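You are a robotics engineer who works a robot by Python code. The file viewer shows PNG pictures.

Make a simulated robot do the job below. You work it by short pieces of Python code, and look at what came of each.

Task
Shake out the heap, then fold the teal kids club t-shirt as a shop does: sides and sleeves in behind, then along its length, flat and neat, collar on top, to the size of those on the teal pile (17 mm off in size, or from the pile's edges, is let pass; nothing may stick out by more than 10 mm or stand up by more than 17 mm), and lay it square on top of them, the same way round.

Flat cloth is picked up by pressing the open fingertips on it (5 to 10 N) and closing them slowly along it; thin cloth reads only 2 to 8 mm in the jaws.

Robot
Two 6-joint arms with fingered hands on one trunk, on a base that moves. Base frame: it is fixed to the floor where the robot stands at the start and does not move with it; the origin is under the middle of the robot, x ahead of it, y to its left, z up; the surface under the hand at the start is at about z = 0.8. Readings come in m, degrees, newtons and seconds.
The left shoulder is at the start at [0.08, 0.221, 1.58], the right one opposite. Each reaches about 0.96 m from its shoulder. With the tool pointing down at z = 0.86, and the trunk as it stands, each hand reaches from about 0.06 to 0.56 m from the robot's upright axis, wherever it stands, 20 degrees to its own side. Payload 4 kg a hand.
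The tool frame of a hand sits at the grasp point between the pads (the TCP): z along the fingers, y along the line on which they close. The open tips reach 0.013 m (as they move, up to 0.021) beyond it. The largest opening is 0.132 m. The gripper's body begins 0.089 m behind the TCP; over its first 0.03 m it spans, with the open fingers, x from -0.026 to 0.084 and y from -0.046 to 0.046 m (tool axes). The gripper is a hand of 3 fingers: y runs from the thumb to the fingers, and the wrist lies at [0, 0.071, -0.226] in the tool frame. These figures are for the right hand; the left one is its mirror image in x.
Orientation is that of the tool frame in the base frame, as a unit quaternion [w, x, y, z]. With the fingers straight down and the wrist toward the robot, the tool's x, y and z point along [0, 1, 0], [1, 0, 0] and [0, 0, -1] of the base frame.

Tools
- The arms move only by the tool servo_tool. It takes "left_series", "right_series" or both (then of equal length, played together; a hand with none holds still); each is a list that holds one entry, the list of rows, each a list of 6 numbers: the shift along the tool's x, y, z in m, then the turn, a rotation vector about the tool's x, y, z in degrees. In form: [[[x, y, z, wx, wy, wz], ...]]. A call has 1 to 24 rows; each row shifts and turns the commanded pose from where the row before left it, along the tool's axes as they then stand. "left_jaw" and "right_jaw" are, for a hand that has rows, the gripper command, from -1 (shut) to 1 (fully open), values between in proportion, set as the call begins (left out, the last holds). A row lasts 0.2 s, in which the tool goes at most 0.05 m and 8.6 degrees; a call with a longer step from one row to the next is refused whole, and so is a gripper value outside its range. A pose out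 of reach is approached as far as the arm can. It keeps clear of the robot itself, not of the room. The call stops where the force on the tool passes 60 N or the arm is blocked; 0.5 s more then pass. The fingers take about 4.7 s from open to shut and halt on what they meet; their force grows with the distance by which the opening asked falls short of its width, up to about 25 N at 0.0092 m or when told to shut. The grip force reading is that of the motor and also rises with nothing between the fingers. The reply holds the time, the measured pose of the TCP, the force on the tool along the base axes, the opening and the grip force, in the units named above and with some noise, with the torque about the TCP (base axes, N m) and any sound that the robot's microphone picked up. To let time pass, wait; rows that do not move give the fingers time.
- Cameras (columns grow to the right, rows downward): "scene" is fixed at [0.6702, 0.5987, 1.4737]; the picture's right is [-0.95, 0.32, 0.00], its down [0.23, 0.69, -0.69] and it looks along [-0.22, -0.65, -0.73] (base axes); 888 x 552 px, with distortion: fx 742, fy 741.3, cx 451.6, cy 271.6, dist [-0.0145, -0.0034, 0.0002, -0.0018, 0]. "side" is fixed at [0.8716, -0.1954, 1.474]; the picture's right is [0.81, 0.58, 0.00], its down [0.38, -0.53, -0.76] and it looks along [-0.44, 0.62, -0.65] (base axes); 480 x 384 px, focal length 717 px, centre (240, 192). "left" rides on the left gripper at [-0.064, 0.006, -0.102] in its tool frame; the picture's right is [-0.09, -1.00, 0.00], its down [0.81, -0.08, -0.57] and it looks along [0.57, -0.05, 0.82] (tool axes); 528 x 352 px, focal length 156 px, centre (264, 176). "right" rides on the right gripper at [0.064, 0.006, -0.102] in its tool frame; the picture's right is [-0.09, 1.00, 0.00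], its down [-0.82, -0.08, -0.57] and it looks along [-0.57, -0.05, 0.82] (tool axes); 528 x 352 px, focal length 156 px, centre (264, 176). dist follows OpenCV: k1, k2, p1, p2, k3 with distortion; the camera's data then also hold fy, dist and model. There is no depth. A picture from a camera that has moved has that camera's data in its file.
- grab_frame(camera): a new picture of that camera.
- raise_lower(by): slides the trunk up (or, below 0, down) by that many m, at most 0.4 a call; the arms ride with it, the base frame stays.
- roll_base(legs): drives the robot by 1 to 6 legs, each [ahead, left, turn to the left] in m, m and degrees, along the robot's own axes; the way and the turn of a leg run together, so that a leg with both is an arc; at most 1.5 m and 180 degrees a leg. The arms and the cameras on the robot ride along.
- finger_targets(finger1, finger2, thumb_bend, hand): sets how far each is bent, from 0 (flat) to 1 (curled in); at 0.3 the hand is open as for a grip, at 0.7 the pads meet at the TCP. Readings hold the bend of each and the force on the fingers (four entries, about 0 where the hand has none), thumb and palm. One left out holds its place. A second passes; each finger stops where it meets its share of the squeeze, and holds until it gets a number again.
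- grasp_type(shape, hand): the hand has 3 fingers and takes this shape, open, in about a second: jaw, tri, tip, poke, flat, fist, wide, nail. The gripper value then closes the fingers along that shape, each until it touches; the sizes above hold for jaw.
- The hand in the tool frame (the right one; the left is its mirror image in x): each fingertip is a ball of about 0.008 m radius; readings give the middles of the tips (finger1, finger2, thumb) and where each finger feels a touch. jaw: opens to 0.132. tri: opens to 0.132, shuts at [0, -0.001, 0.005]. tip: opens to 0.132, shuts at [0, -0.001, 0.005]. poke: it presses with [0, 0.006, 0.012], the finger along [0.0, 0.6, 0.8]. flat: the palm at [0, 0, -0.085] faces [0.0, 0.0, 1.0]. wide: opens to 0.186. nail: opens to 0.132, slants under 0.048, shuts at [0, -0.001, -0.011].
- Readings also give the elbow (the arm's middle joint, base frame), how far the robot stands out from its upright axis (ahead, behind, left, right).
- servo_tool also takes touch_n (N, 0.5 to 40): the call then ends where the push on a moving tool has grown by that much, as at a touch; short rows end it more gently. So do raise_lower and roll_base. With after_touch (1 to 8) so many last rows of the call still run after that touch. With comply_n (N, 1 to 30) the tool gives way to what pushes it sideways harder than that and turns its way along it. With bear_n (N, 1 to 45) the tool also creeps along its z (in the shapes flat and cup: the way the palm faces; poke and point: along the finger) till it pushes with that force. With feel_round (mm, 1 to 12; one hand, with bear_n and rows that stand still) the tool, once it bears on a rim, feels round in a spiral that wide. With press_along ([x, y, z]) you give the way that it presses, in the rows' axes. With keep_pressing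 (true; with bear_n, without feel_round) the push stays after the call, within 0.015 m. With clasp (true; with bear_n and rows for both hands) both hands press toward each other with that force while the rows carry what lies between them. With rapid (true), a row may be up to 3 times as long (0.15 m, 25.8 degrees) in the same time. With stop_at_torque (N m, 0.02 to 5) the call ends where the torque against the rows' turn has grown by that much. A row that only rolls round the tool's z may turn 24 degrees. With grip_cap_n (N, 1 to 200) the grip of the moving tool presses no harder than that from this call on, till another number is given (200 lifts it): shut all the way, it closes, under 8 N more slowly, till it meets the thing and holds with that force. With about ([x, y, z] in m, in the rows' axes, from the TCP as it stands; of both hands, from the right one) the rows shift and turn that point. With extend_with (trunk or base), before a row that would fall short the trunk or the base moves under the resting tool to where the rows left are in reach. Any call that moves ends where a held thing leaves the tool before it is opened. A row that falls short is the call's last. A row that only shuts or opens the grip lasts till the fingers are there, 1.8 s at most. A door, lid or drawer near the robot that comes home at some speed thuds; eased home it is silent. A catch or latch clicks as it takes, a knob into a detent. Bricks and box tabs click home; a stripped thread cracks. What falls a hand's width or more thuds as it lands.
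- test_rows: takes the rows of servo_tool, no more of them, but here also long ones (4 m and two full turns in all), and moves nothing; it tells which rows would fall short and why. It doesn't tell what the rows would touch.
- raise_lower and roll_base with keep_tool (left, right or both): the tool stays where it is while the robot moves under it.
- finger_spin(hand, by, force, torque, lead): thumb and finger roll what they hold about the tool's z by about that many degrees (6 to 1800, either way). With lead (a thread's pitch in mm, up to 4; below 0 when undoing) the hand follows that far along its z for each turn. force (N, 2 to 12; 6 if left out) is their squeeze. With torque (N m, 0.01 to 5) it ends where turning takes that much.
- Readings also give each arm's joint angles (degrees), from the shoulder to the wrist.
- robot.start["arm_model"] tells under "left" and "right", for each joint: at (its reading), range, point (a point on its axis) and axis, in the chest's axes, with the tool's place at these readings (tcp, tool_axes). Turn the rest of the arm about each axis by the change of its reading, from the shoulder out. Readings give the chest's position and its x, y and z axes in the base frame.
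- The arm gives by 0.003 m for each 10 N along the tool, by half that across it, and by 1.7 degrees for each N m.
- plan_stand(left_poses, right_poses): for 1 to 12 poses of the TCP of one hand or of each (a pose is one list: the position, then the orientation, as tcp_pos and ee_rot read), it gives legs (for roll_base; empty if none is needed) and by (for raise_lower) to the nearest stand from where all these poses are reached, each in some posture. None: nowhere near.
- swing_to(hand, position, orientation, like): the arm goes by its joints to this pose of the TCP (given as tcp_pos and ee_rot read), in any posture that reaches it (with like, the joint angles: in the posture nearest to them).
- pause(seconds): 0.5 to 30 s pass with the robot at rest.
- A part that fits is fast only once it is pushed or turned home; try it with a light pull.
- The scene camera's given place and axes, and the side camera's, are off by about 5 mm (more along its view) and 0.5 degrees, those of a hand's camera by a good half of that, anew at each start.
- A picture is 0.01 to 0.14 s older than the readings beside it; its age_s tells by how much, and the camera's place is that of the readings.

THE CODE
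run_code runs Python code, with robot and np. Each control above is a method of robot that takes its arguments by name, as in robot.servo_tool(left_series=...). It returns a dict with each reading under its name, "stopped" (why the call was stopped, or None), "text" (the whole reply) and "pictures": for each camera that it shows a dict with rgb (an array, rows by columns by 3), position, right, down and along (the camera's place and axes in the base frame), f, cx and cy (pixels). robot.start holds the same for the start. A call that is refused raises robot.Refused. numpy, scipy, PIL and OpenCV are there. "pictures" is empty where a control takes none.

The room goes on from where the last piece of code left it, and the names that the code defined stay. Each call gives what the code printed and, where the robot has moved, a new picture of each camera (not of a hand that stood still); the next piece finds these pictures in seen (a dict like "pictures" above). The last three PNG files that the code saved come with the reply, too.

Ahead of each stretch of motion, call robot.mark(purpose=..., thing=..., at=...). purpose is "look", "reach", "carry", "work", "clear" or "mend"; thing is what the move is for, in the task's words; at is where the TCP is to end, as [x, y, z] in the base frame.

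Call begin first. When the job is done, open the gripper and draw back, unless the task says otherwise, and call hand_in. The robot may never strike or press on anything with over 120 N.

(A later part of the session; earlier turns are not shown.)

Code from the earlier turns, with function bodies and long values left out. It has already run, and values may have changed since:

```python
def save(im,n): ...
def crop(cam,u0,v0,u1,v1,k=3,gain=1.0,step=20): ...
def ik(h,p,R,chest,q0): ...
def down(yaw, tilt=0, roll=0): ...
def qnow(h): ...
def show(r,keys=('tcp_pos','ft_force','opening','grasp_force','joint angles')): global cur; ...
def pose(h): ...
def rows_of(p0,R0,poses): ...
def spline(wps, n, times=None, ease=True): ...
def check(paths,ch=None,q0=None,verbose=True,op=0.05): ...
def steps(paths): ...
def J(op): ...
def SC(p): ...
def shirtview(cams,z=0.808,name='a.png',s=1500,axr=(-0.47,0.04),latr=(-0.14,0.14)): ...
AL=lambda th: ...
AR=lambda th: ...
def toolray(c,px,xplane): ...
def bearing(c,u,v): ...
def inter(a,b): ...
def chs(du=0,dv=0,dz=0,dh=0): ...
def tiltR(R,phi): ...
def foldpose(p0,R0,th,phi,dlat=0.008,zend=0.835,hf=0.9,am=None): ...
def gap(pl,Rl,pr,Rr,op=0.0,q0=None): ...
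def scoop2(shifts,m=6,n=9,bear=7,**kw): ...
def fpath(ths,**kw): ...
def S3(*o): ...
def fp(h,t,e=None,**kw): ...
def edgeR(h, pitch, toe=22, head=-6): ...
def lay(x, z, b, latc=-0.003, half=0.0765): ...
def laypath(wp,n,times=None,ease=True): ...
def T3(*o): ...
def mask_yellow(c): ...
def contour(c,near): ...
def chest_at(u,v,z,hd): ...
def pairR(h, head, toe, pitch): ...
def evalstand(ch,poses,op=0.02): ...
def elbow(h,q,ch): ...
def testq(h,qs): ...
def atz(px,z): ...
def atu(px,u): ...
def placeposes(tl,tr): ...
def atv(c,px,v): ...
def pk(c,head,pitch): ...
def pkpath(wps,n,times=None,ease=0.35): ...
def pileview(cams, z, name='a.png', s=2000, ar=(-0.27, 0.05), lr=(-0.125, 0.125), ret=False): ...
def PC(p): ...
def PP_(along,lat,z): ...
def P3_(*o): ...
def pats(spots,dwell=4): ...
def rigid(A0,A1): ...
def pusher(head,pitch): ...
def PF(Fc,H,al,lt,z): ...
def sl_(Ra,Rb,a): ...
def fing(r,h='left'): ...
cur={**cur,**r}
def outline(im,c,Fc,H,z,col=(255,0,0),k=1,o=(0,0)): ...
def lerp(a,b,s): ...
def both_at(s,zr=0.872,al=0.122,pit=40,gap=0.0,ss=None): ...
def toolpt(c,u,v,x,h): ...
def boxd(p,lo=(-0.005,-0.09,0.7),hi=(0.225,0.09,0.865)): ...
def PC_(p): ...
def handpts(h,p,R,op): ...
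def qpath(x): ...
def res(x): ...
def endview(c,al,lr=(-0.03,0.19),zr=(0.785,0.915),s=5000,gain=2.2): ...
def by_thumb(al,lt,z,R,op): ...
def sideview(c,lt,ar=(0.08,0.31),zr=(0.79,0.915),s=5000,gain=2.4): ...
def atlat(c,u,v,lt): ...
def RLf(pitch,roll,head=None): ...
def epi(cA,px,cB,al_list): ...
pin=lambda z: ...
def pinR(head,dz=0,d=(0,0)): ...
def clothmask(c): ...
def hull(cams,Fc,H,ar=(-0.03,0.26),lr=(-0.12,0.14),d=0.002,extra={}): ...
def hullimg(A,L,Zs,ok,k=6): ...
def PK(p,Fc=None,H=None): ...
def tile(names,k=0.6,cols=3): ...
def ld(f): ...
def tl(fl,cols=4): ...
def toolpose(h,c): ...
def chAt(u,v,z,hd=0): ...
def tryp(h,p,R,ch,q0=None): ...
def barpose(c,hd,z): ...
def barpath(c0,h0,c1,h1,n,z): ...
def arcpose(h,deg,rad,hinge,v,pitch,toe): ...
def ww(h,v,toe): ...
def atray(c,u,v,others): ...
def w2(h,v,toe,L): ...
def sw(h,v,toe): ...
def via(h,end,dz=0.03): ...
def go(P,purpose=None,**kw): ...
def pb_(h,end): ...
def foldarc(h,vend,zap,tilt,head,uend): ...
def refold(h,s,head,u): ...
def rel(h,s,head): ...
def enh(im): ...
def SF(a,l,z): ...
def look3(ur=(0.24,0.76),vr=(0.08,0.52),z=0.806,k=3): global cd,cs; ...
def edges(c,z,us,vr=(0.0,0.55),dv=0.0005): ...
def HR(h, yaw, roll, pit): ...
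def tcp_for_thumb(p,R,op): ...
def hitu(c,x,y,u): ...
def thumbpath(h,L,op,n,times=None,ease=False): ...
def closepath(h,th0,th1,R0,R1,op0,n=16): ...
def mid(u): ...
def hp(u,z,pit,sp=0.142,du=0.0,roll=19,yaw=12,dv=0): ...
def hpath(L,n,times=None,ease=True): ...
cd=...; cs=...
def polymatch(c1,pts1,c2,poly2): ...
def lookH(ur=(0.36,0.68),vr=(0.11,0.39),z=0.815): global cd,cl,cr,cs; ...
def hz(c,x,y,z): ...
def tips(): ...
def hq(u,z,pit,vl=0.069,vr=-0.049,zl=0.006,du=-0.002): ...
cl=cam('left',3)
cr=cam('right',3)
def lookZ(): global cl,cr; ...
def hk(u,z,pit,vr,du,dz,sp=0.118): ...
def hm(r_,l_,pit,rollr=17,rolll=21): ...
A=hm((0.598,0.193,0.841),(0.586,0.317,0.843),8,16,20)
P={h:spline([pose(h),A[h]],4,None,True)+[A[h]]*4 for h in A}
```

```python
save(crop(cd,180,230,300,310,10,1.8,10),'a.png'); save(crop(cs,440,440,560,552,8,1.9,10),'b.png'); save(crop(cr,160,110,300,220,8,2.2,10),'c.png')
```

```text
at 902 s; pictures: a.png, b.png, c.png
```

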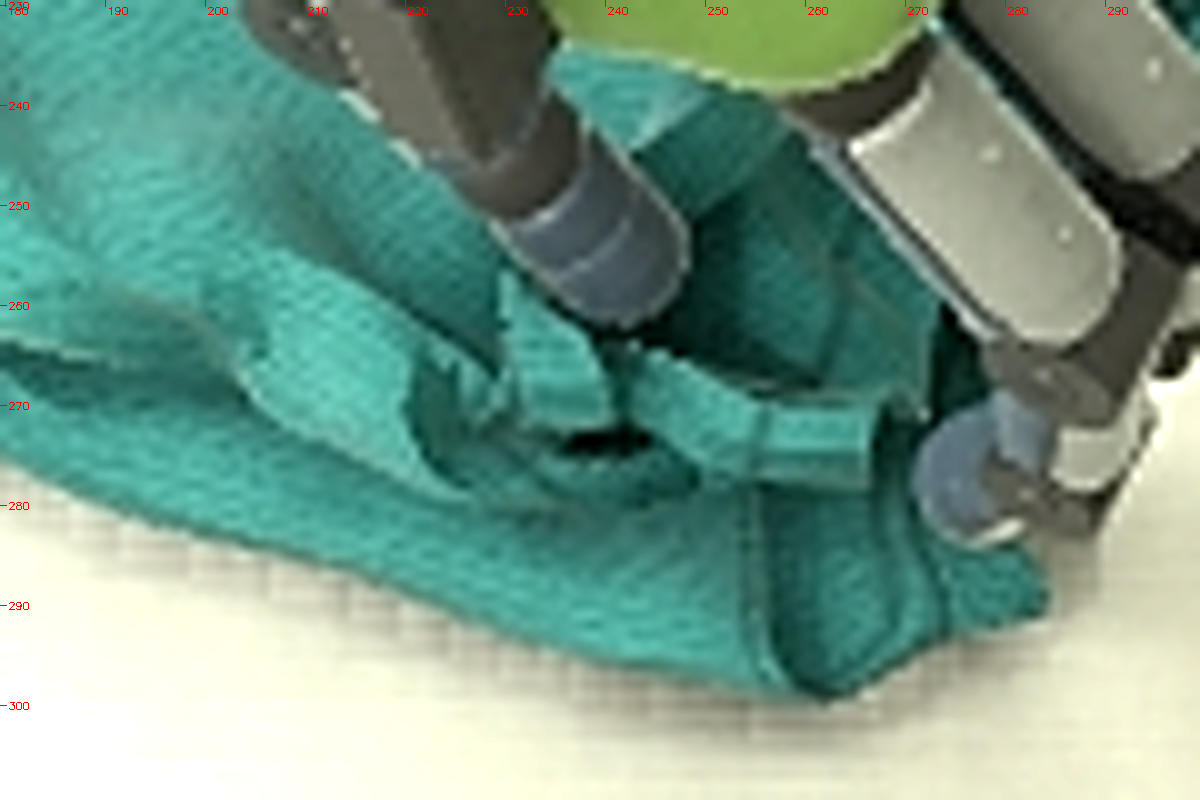

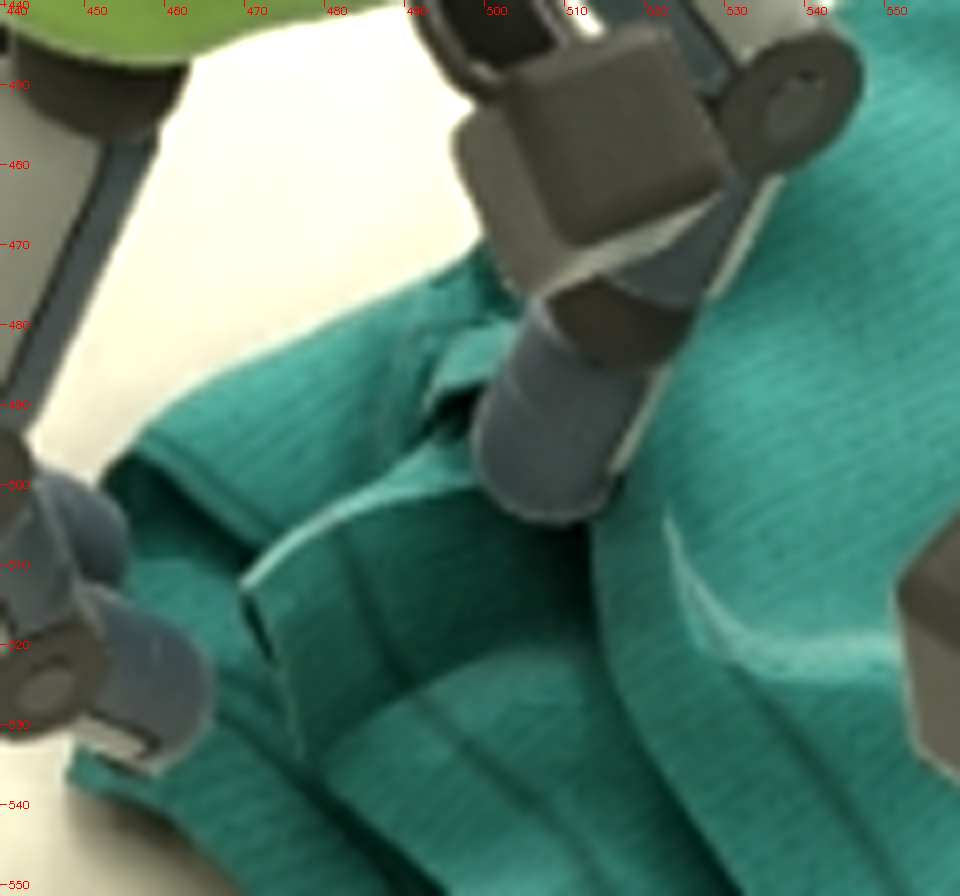

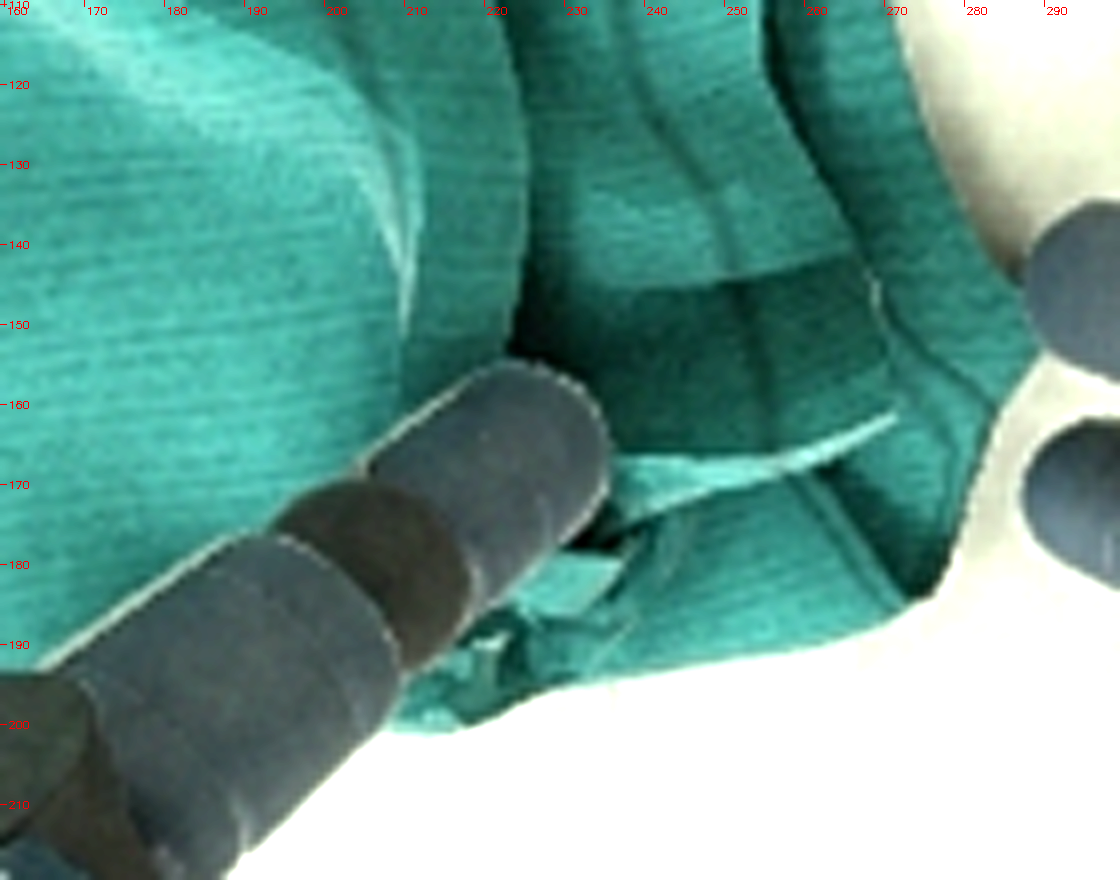

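```python
def byThumb(h,t,R): return (np.array(t,float)-R@np.array(cur[h+'_fingertips'][2]),R)
RR=lambda pit:HR('right',9,16,pit); RL=lambda pit:HR('left',13,20,pit)
Wr=[((0.562,0.195,0.841),10),((0.554,0.191,0.841),11),((0.553,0.190,0.834),12),((0.555,0.190,0.828),13),((0.562,0.190,0.826),14),((0.570,0.190,0.825),15),((0.578,0.190,0.824),16),((0.584,0.190,0.824),17)]
Wl=[((0.557,0.307,0.837),9),((0.556,0.307,0.836),9),((0.555,0.307,0.832),10),((0.556,0.307,0.828),10),((0.561,0.307,0.827),11),((0.566,0.307,0.826),12),((0.571,0.307,0.826),13),((0.575,0.307,0.826),14)]
P={'right':[byThumb('right',t,RR(p)) for t,p in Wr],'left':[byThumb('left',t,RL(p)) for t,p in Wl]}
r=go(P,'work')
lookH(); tips()
save(np.hstack([crop(cs,430,420,600,552,4,1.7,20),crop(cd,150,190,320,322,4,1.6,20)]),'b.png')
```

```text
right 8 max step 0.0103 2.01
left 8 max step 0.0049 1.04
right maxerr 0.0000 at 1 qmin [ -18.   18.   55.   24. -103.   13.] qmax [-17.  21.  60.  26. -95.  17.] maxdq 5.6 end [-17.  21.  55.  24. -95.  13.]
left maxerr 0.0000 at 0 qmin [  -0.   15.   60.   25. -108.    5.] qmax [  -0.   16.   62.   26. -103.    8.] maxdq 1.4 end [  -0.   16.   60.   25. -103.    5.]
arm gap [0.027 0.    4.    4.   ]
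t 904.3 stopped None
  left uvz [0.6016 0.3162 0.835 ] {'ft_force': [-0.4, -1.1, 0.5], 'opening': 0.0397, 'grasp_force': 0.1, 'joint angles': [-0.1, 14.9, 0.0, 61.9, 25.7, -103.3, 5.0]}
  right uvz [0.6115 0.1845 0.8351] {'ft_force': [0.8, 0.0, 0.3], 'opening': 0.0411, 'grasp_force': 0.0, 'joint angles': [-17.1, 19.9, 0.0, 56.0, 23.5, -95.3, 12.7]}
  err right [0.0004 0.     0.0002] 0.4
  err left [0.0002 0.0002 0.0005] 0.3
left [[0.6318, 0.3103, 0.84], [0.6282, 0.3323, 0.8298], [0.5746, 0.307, 0.827]] [0.1, 0.0, 0.1, 0.1, 0.0, 0.0]
right [[0.6406, 0.1944, 0.8407], [0.6385, 0.1715, 0.8332], [0.5843, 0.1899, 0.8243]] [0.1, 0.0, 0.0, 0.1, 0.0, 0.0]
at 904 s; pictures: scene, right, left, side, a.png, c.png, b.png
```

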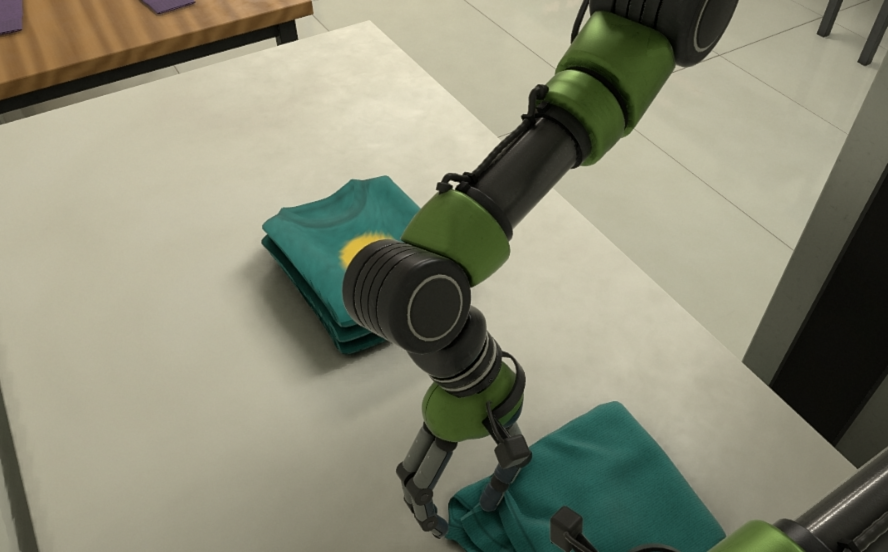

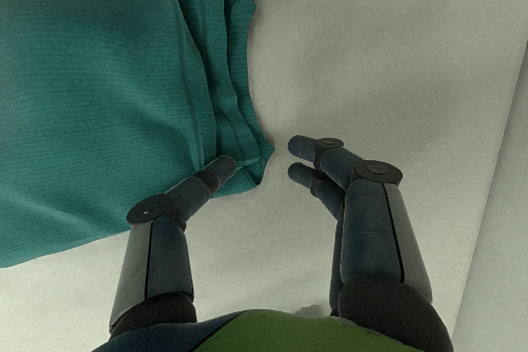

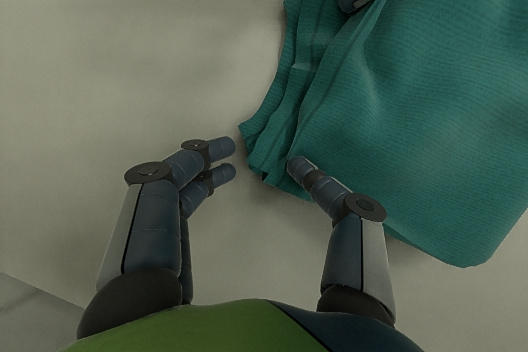

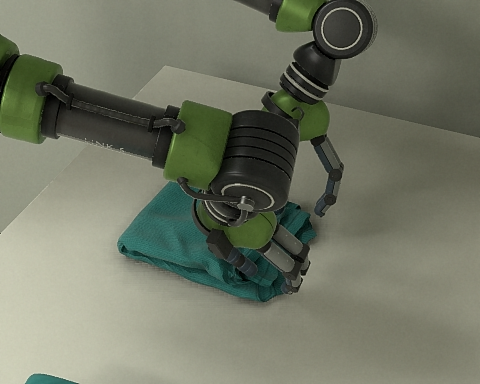

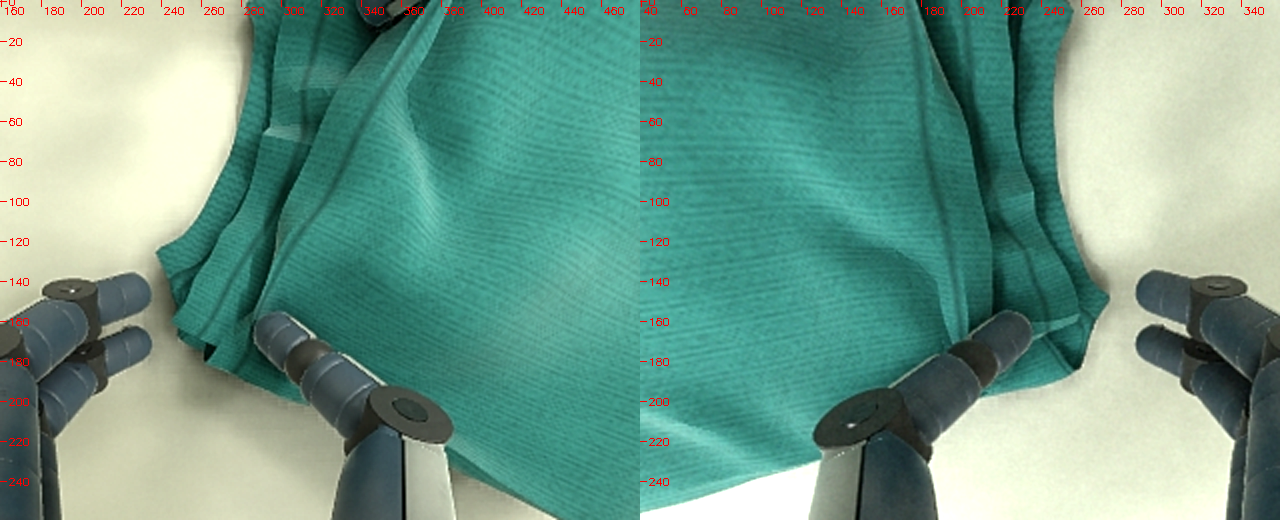

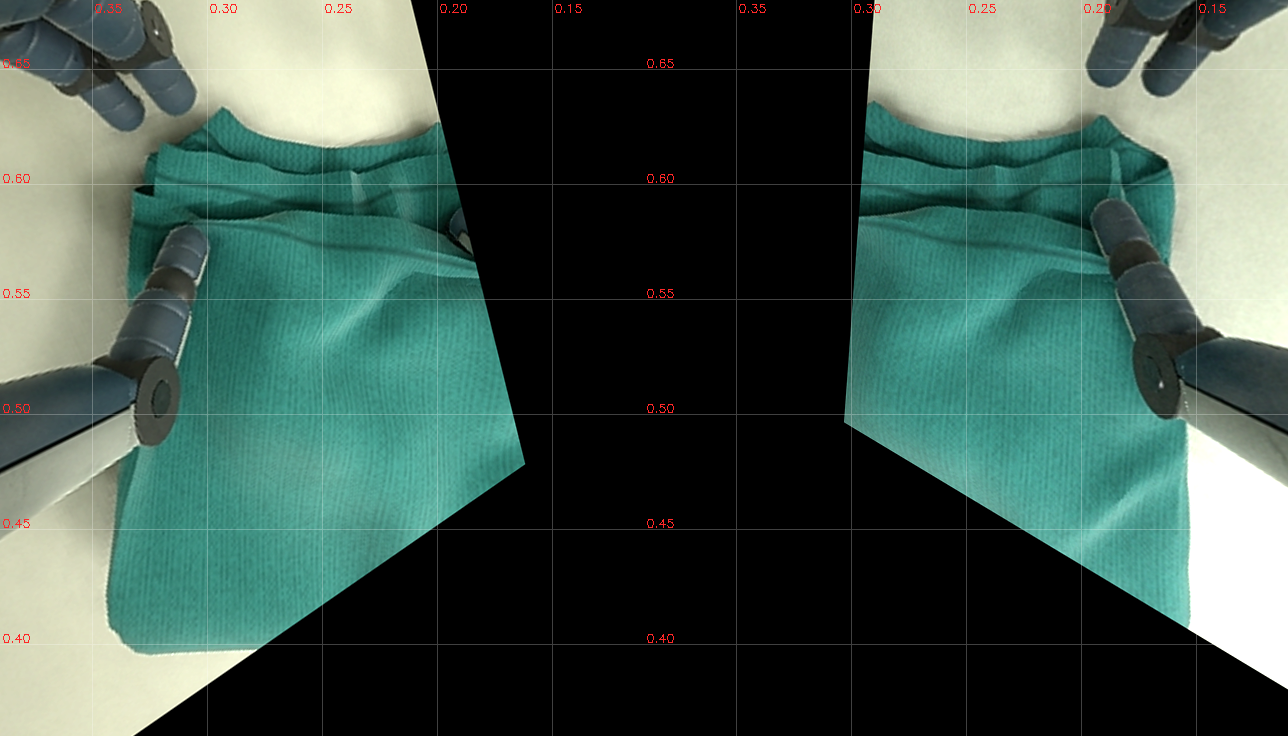

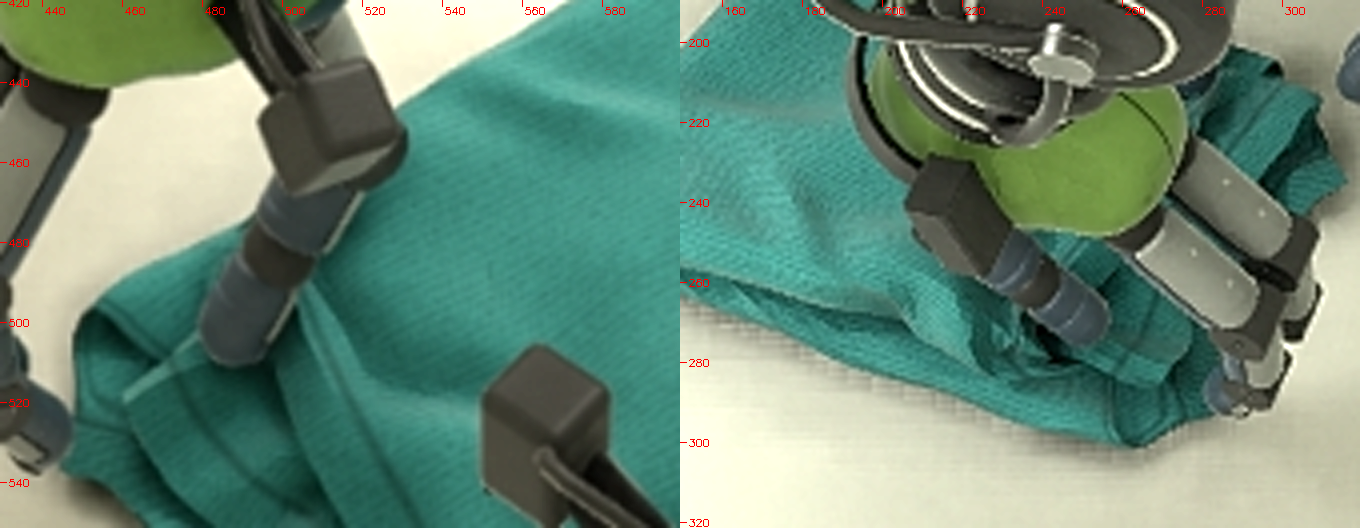

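```python
print(cur['right_bend'],cur['right_fingertips'],cur['left_bend'],cur['left_fingertips'])
for cz in (1.36,1.40,1.44,1.48,1.52):
    ch=chAt(0.074,0.195,cz,-0.9); out=[]
    for h,uv,hd in (('right',(0.585,0.185),-40),('left',(0.585,0.305),45)):
        for tl in (-10,-18):
            q,e=ik(h,np.array([*uv,0.82]),down(hd,tl),ch,qnow(h)); out.append((h[0],tl,round(e,3),q.round().astype(int).tolist()))
    print(cz,*out,sep='\n   ')
```

```text
[0.58, 0.58, 0.57] [[0.012, 0.0283, 0.0054], [-0.0121, 0.027, 0.0052], [0.0009, -0.0294, 0.0042]] [0.58, 0.58, 0.58] [[-0.0124, 0.0282, 0.0047], [0.0121, 0.0285, 0.0057], [-0.0007, -0.0294, 0.0039]]
1.36
   ('r', -10, np.float64(0.017), [-17, 25, 70, 46, -115, 71])
   ('r', -18, np.float64(0.024), [-14, 28, 61, 52, -115, 69])
   ('l', -10, np.float64(0.044), [-4, 16, 82, 45, -115, 68])
   ('l', -18, np.float64(0.054), [-1, 18, 75, 51, -115, 69])
1.4
   ('r', -10, np.float64(0.0), [-16, 27, 61, 44, -114, 64])
   ('r', -18, np.float64(0.002), [-14, 31, 50, 49, -115, 61])
   ('l', -10, np.float64(0.025), [-3, 19, 72, 42, -115, 62])
   ('l', -18, np.float64(0.035), [-1, 23, 62, 47, -115, 61])
1.44
   ('r', -10, np.float64(0.0), [-16, 28, 51, 42, -108, 58])
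   ('r', -18, np.float64(0.0), [-14, 35, 37, 46, -109, 53])
   ('l', -10, np.float64(0.002), [-3, 22, 61, 40, -115, 56])
   ('l', -18, np.float64(0.009), [-1, 28, 48, 43, -115, 52])
1.48
   ('r', -10, np.float64(0.0), [-16, 33, 36, 40, -100, 51])
   ('r', -18, np.float64(0.005), [-14, 44, 12, 43, -96, 42])
   ('l', -10, np.float64(0.0), [-3, 24, 50, 37, -109, 50])
   ('l', -18, np.float64(0.0), [0, 32, 35, 41, -109, 45])
1.52
   ('r', -10, np.float64(0.007), [-16, 42, 12, 39, -87, 41])
   ('r', -18, np.float64(0.023), [-14, 41, 12, 43, -91, 39])
   ('l', -10, np.float64(0.0), [-3, 30, 34, 36, -100, 43])
   ('l', -18, np.float64(0.009), [-1, 40, 12, 38, -96, 35])
at 904 s; pictures: none, as the robot has not moved
```

```python
HD={'right':-50,'left':50}
def TP(h,t,tilt,op): 
    R=down(HD[h],-tilt); return (tcp_for_thumb(t,R,op),R)
OP=0.056
W={'right':[(pose('right')[0]+[-0.002,0,0.02],pose('right')[1]),TP('right',(0.549,0.205,0.90),3,OP)],
   'left':[(pose('left')[0]+[-0.002,0,0.02],pose('left')[1]),TP('left',(0.570,0.279,0.90),3,OP)]}
P={h:spline([pose(h)]+W[h],10,[0,1,4],True) for h in W}
steps(P); Q=check(P,op=OP)
print(robot.test_rows(**{h+'_series':[rows_of(*pose(h),P[h])] for h in P})['text'])
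ch=chAt(0.076,0.195,1.471,-0.9)
fin={'right':[TP('right',(0.570,0.208,0.824),12,OP),TP('right',(0.570,0.208,0.824),16,0.03),TP('right',(0.570,0.208,0.824),20,0.008)],'left':[TP('left',(0.572,0.279,0.824),12,OP),TP('left',(0.572,0.279,0.824),16,0.03),TP('left',(0.572,0.279,0.824),20,0.008)]}
for i,op in enumerate((OP,0.03,0.008)):
    check({h:[fin[h][i]] for h in fin},ch,{h:Q[h][-1] for h in Q},op=op)
```

```text
right 10 max step 0.0106 9.1
left 10 max step 0.0092 7.92
right maxerr 0.0000 at 5 qmin [ -18.   19.   56.   24. -104.   13.] qmax [-17.  20.  68.  40. -96.  70.] maxdq 10.1 end [ -17.   19.   68.   40. -104.   70.]
left maxerr 0.0000 at 4 qmin [  -5.   14.   62.   26. -111.    5.] qmax [   0.   19.   70.   37. -104.   61.] maxdq 9.9 end [  -5.   19.   69.   37. -111.   61.]
arm gap [0.014 5.    4.    4.   ]
every row is in reach
left fingertips at the last pose, as now bent (base frame): [[0.539, 0.445, 0.896], [0.518, 0.456, 0.895], [0.501, 0.399, 0.9]]
right fingertips at the last pose, as now bent (base frame): [[0.552, 0.286, 0.895], [0.536, 0.268, 0.895], [0.5, 0.312, 0.899]]
right maxerr 0.0000 at 0 qmin [-14.  30.  43.  45. -99.  59.] qmax [-14.  30.  43.  45. -99.  59.] maxdq 25.7 end [-14.  30.  43.  45. -99.  59.]
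left maxerr 0.0000 at 0 qmin [  -1.   25.   50.   41. -108.   53.] qmax [  -1.   25.   50.   41. -108.   53.] maxdq 18.7 end [  -1.   25.   50.   41. -108.   53.]
arm gap [0.044 0.    4.    4.   ]
right maxerr 0.0000 at 0 qmin [ -14.   31.   39.   48. -100.   58.] qmax [ -14.   31.   39.   48. -100.   58.] maxdq 29.2 end [ -14.   31.   39.   48. -100.   58.]
left maxerr 0.0000 at 0 qmin [  -1.   26.   47.   44. -109.   53.] qmax [  -1.   26.   47.   44. -109.   53.] maxdq 21.6 end [  -1.   26.   47.   44. -109.   53.]
arm gap [0.035 0.    4.    4.   ]
right maxerr 0.0000 at 0 qmin [ -13.   33.   35.   51. -100.   56.] qmax [ -13.   33.   35.   51. -100.   56.] maxdq 33.5 end [ -13.   33.   35.   51. -100.   56.]
left maxerr 0.0000 at 0 qmin [  -1.   27.   44.   46. -110.   52.] qmax [  -1.   27.   44.   46. -110.   52.] maxdq 25.1 end [  -1.   27.   44.   46. -110.   52.]
arm gap [0.03 0.   4.   4.  ]
at 904 s; pictures: scene, side
```

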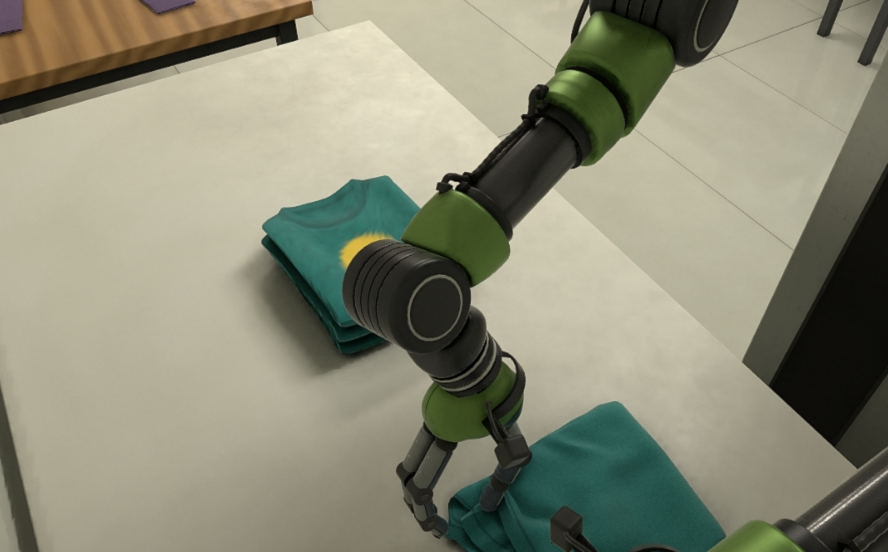

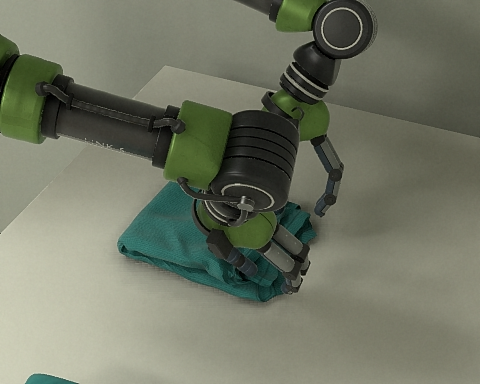

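```python
P={}
for h in W:
    first=(pose(h)[0]+[0.002,0,0.018],pose(h)[1])
    P[h]=[first]+spline([first,W[h][1]],9,None,True)
r=go(P,'reach',left_jaw=J(OP),right_jaw=J(OP))
r=robot.raise_lower(by=-0.05); show(r)
lookH(); tips()
save(np.hstack([crop(cs,430,420,600,552,4,1.7,20),crop(cd,150,190,320,322,4,1.6,20)]),'b.png')
```

```text
right 10 max step 0.0181 7.67
left 10 max step 0.0181 6.67
right maxerr 0.0000 at 0 qmin [ -18.   19.   59.   24. -104.   14.] qmax [-17.  20.  68.  40. -98.  70.] maxdq 8.5 end [ -17.   19.   68.   40. -104.   70.]
left maxerr 0.0000 at 0 qmin [  -5.   15.   64.   26. -111.    6.] qmax [   0.   19.   69.   37. -106.   61.] maxdq 8.2 end [  -5.   19.   69.   37. -111.   61.]
arm gap [0.015 5.    4.    4.   ]
t 906.9 stopped None
  left uvz [0.5942 0.3075 0.9026] {'ft_force': [-0.6, -0.7, 0.4], 'opening': 0.055, 'grasp_force': 0.0, 'joint angles': [-4.7, 17.8, 0.0, 70.2, 36.7, -111.4, 61.5]}
  right uvz [0.5719 0.1766 0.9016] {'ft_force': [0.3, 0.5, 0.5], 'opening': 0.055, 'grasp_force': 0.1, 'joint angles': [-17.1, 17.9, 0.0, 69.9, 40.3, -103.8, 71.2]}
  err right [-0.0009  0.0001 -0.0005] 0.4
  err left [0.0003 0.     0.0005] 0.3
t 908.0 stopped None
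  left uvz [0.5932 0.3073 0.8528] {'ft_force': [0.1, -1.0, 1.0], 'opening': 0.055, 'grasp_force': 0.1, 'joint angles': [-4.7, 17.7, 0.0, 70.5, 36.8, -111.4, 61.6]}
  right uvz [0.5722 0.1767 0.852 ] {'ft_force': [-0.4, 0.1, 0.8], 'opening': 0.055, 'grasp_force': 0.1, 'joint angles': [-17.1, 17.9, 0.0, 69.9, 40.3, -103.9, 71.2]}
left [[0.6259, 0.3267, 0.8456], [0.6069, 0.3417, 0.8461], [0.5694, 0.2798, 0.85]] [0.0, 0.0, 0.0, 0.0, 0.0, 0.1]
right [[0.6044, 0.1577, 0.8447], [0.5864, 0.1415, 0.8451], [0.5489, 0.2056, 0.8496]] [0.1, 0.1, 0.1, 0.0, 0.1, 0.0]
at 908 s; pictures: scene, right, left, side, a.png, c.png, b.png
```

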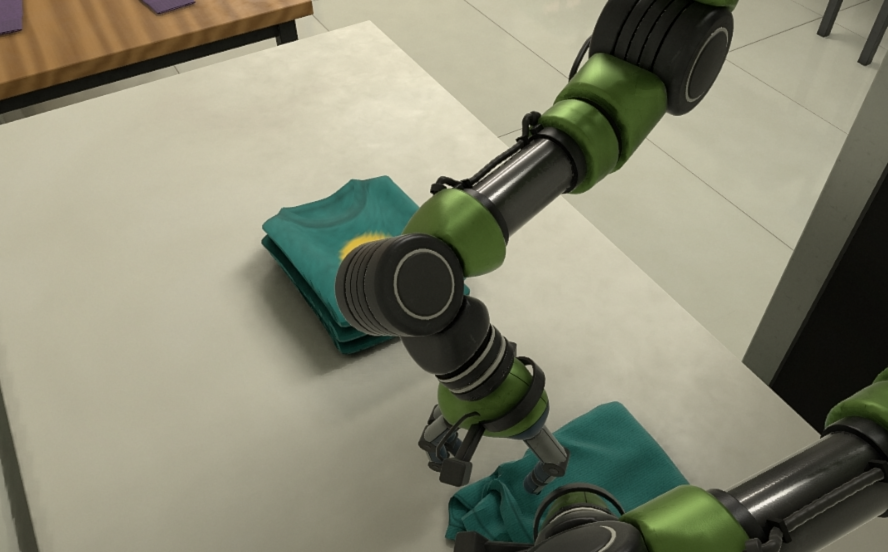

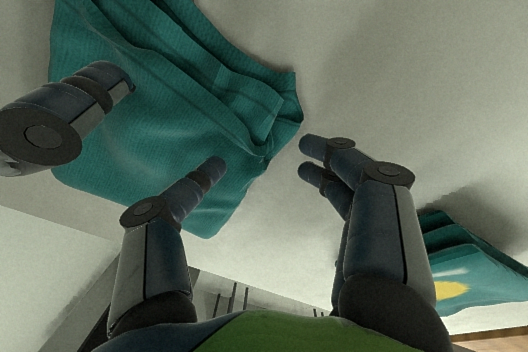

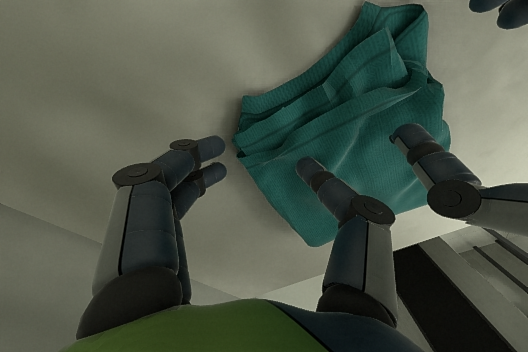

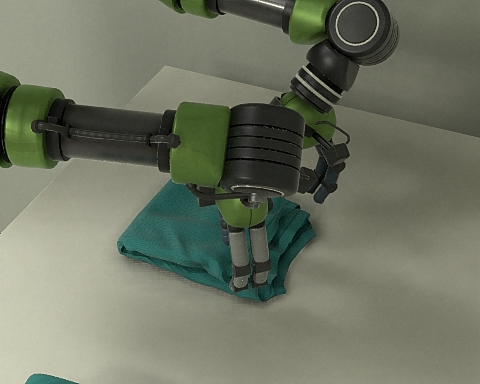

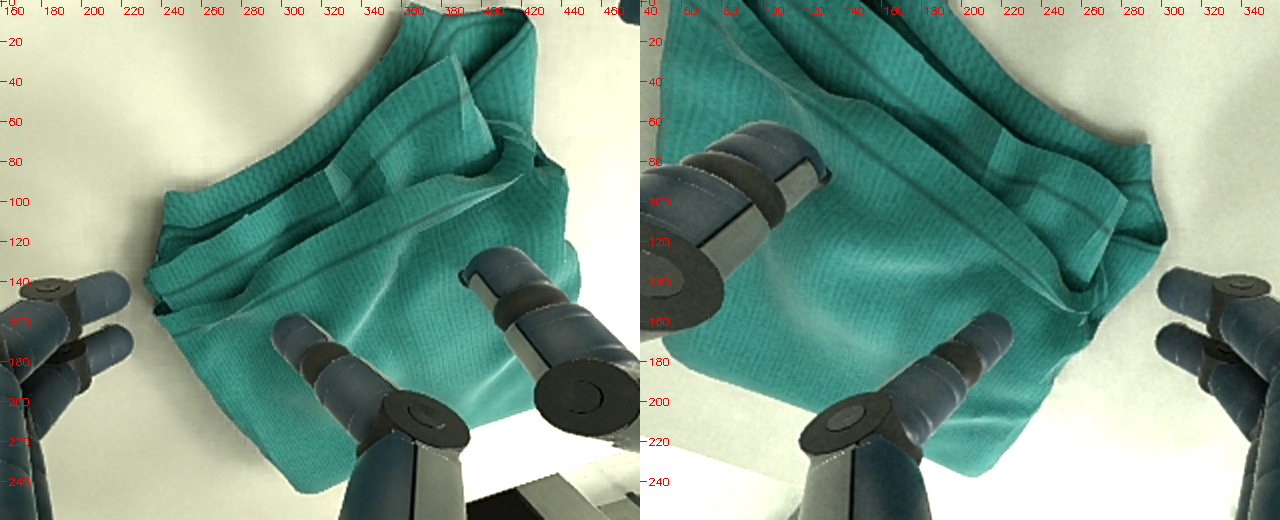

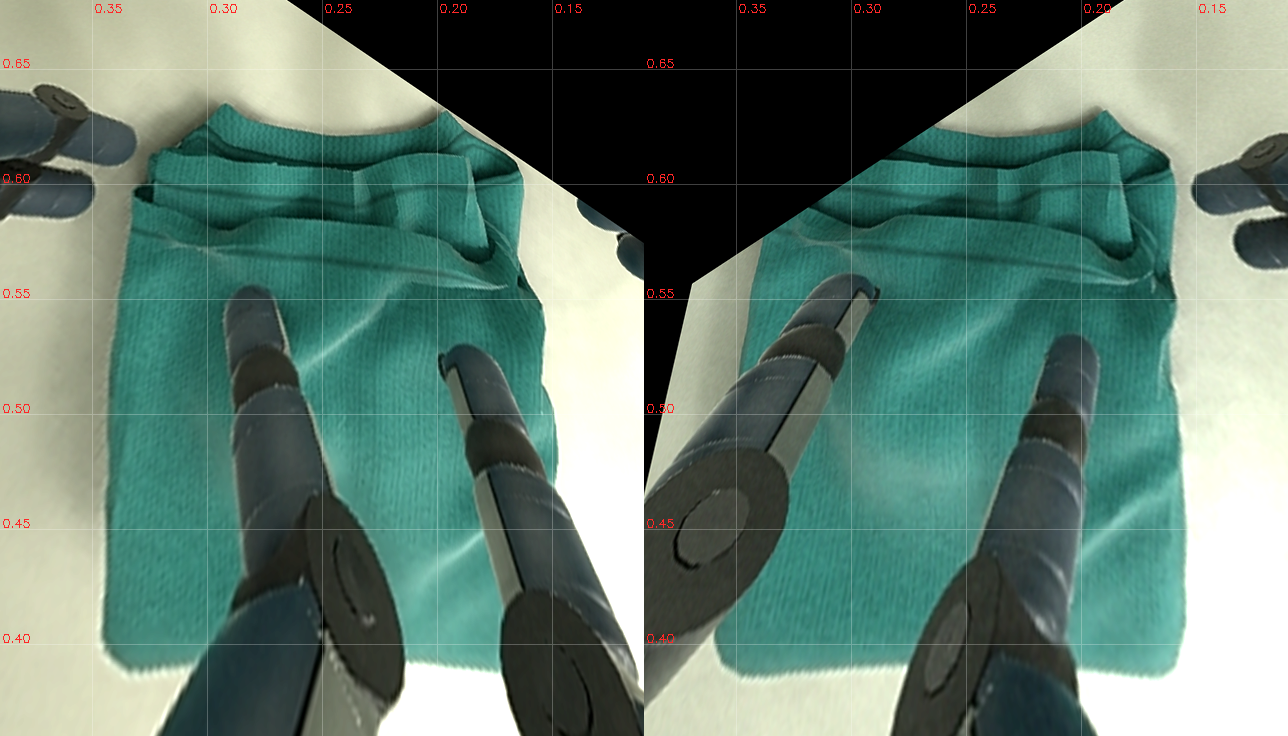

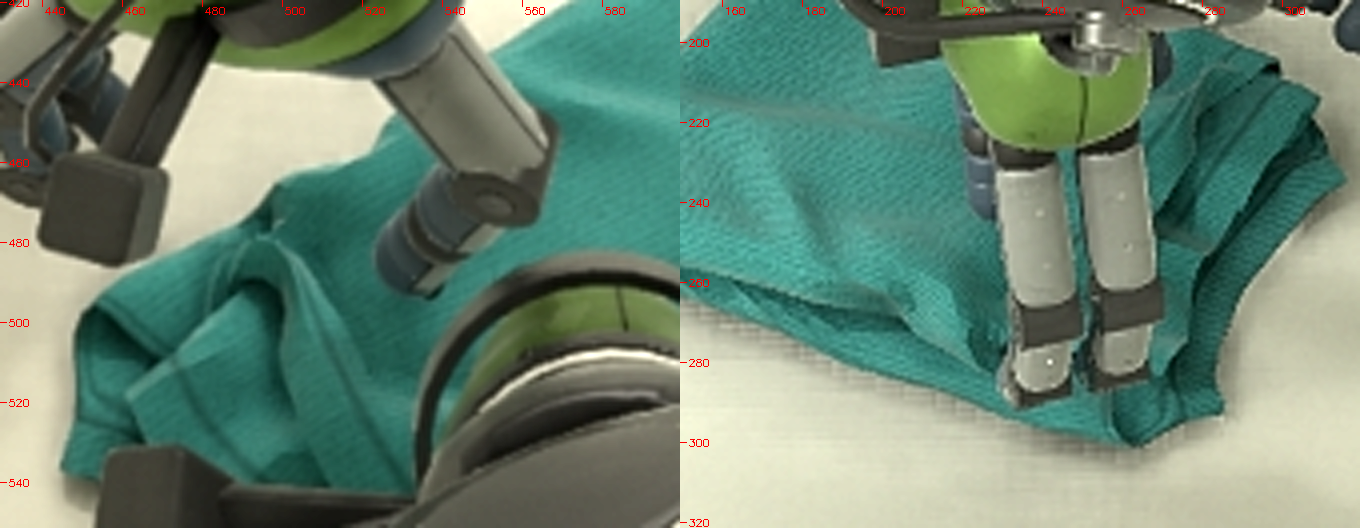

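```python
Wr=[((0.549,0.201,0.842),3),((0.550,0.198,0.834),3),((0.555,0.198,0.831),4),((0.562,0.200,0.830),5),((0.568,0.203,0.829),7),((0.571,0.205,0.828),10),((0.571,0.205,0.827),12)]
Wl=[((0.570,0.279,0.847),4),((0.571,0.279,0.842),5),((0.571,0.279,0.838),7),((0.572,0.279,0.834),8),((0.572,0.279,0.831),10),((0.572,0.279,0.828),11),((0.572,0.279,0.827),12)]
P={'right':[TP('right',t,a,0.055) for t,a in Wr],'left':[TP('left',t,a,0.055) for t,a in Wl]}
r=go(P,'reach')
lookH(); tips()
save(np.hstack([crop(cs,430,420,600,552,4,1.7,20),crop(cd,150,190,320,322,4,1.6,20)]),'b.png')
```

```text
right 7 max step 0.0088 3.0
left 7 max step 0.0057 2.0
right maxerr 0.0000 at 4 qmin [ -17.   19.   45.   39. -103.   60.] qmax [ -13.   29.   67.   45. -100.   69.] maxdq 5.6 end [ -13.   29.   45.   45. -100.   60.]
left maxerr 0.0000 at 2 qmin [  -4.   19.   51.   37. -111.   54.] qmax [  -1.   25.   67.   41. -109.   60.] maxdq 3.5 end [  -1.   25.   51.   41. -109.   54.]
arm gap [0.031 0.    4.    4.   ]
t 910.0 stopped None
  left uvz [0.5958 0.3072 0.8225] {'ft_force': [0.0, -0.8, 1.1], 'opening': 0.055, 'grasp_force': 0.0, 'joint angles': [-1.5, 24.2, 0.0, 52.6, 41.3, -109.2, 54.5]}
  right uvz [0.5946 0.1769 0.8236] {'ft_force': [0.0, -0.2, 0.9], 'opening': 0.055, 'grasp_force': 0.1, 'joint angles': [-13.1, 27.4, 0.0, 47.8, 45.3, -100.9, 60.5]}
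  err right [ 0.0001 -0.0001  0.0003] 0.5
  err left [ 0.0003  0.0002 -0.0008] 0.3
left [[0.6272, 0.3256, 0.8096], [0.6082, 0.3406, 0.8102], [0.5721, 0.2796, 0.8255]] [0.0, 0.1, 0.0, 0.0, 0.0, 0.1]
right [[0.6261, 0.1595, 0.8112], [0.6084, 0.143, 0.8113], [0.5711, 0.2056, 0.8267]] [0.1, 0.0, 0.1, 0.0, 0.1, 0.0]
at 910 s; pictures: scene, right, left, side, a.png, c.png, b.png
```

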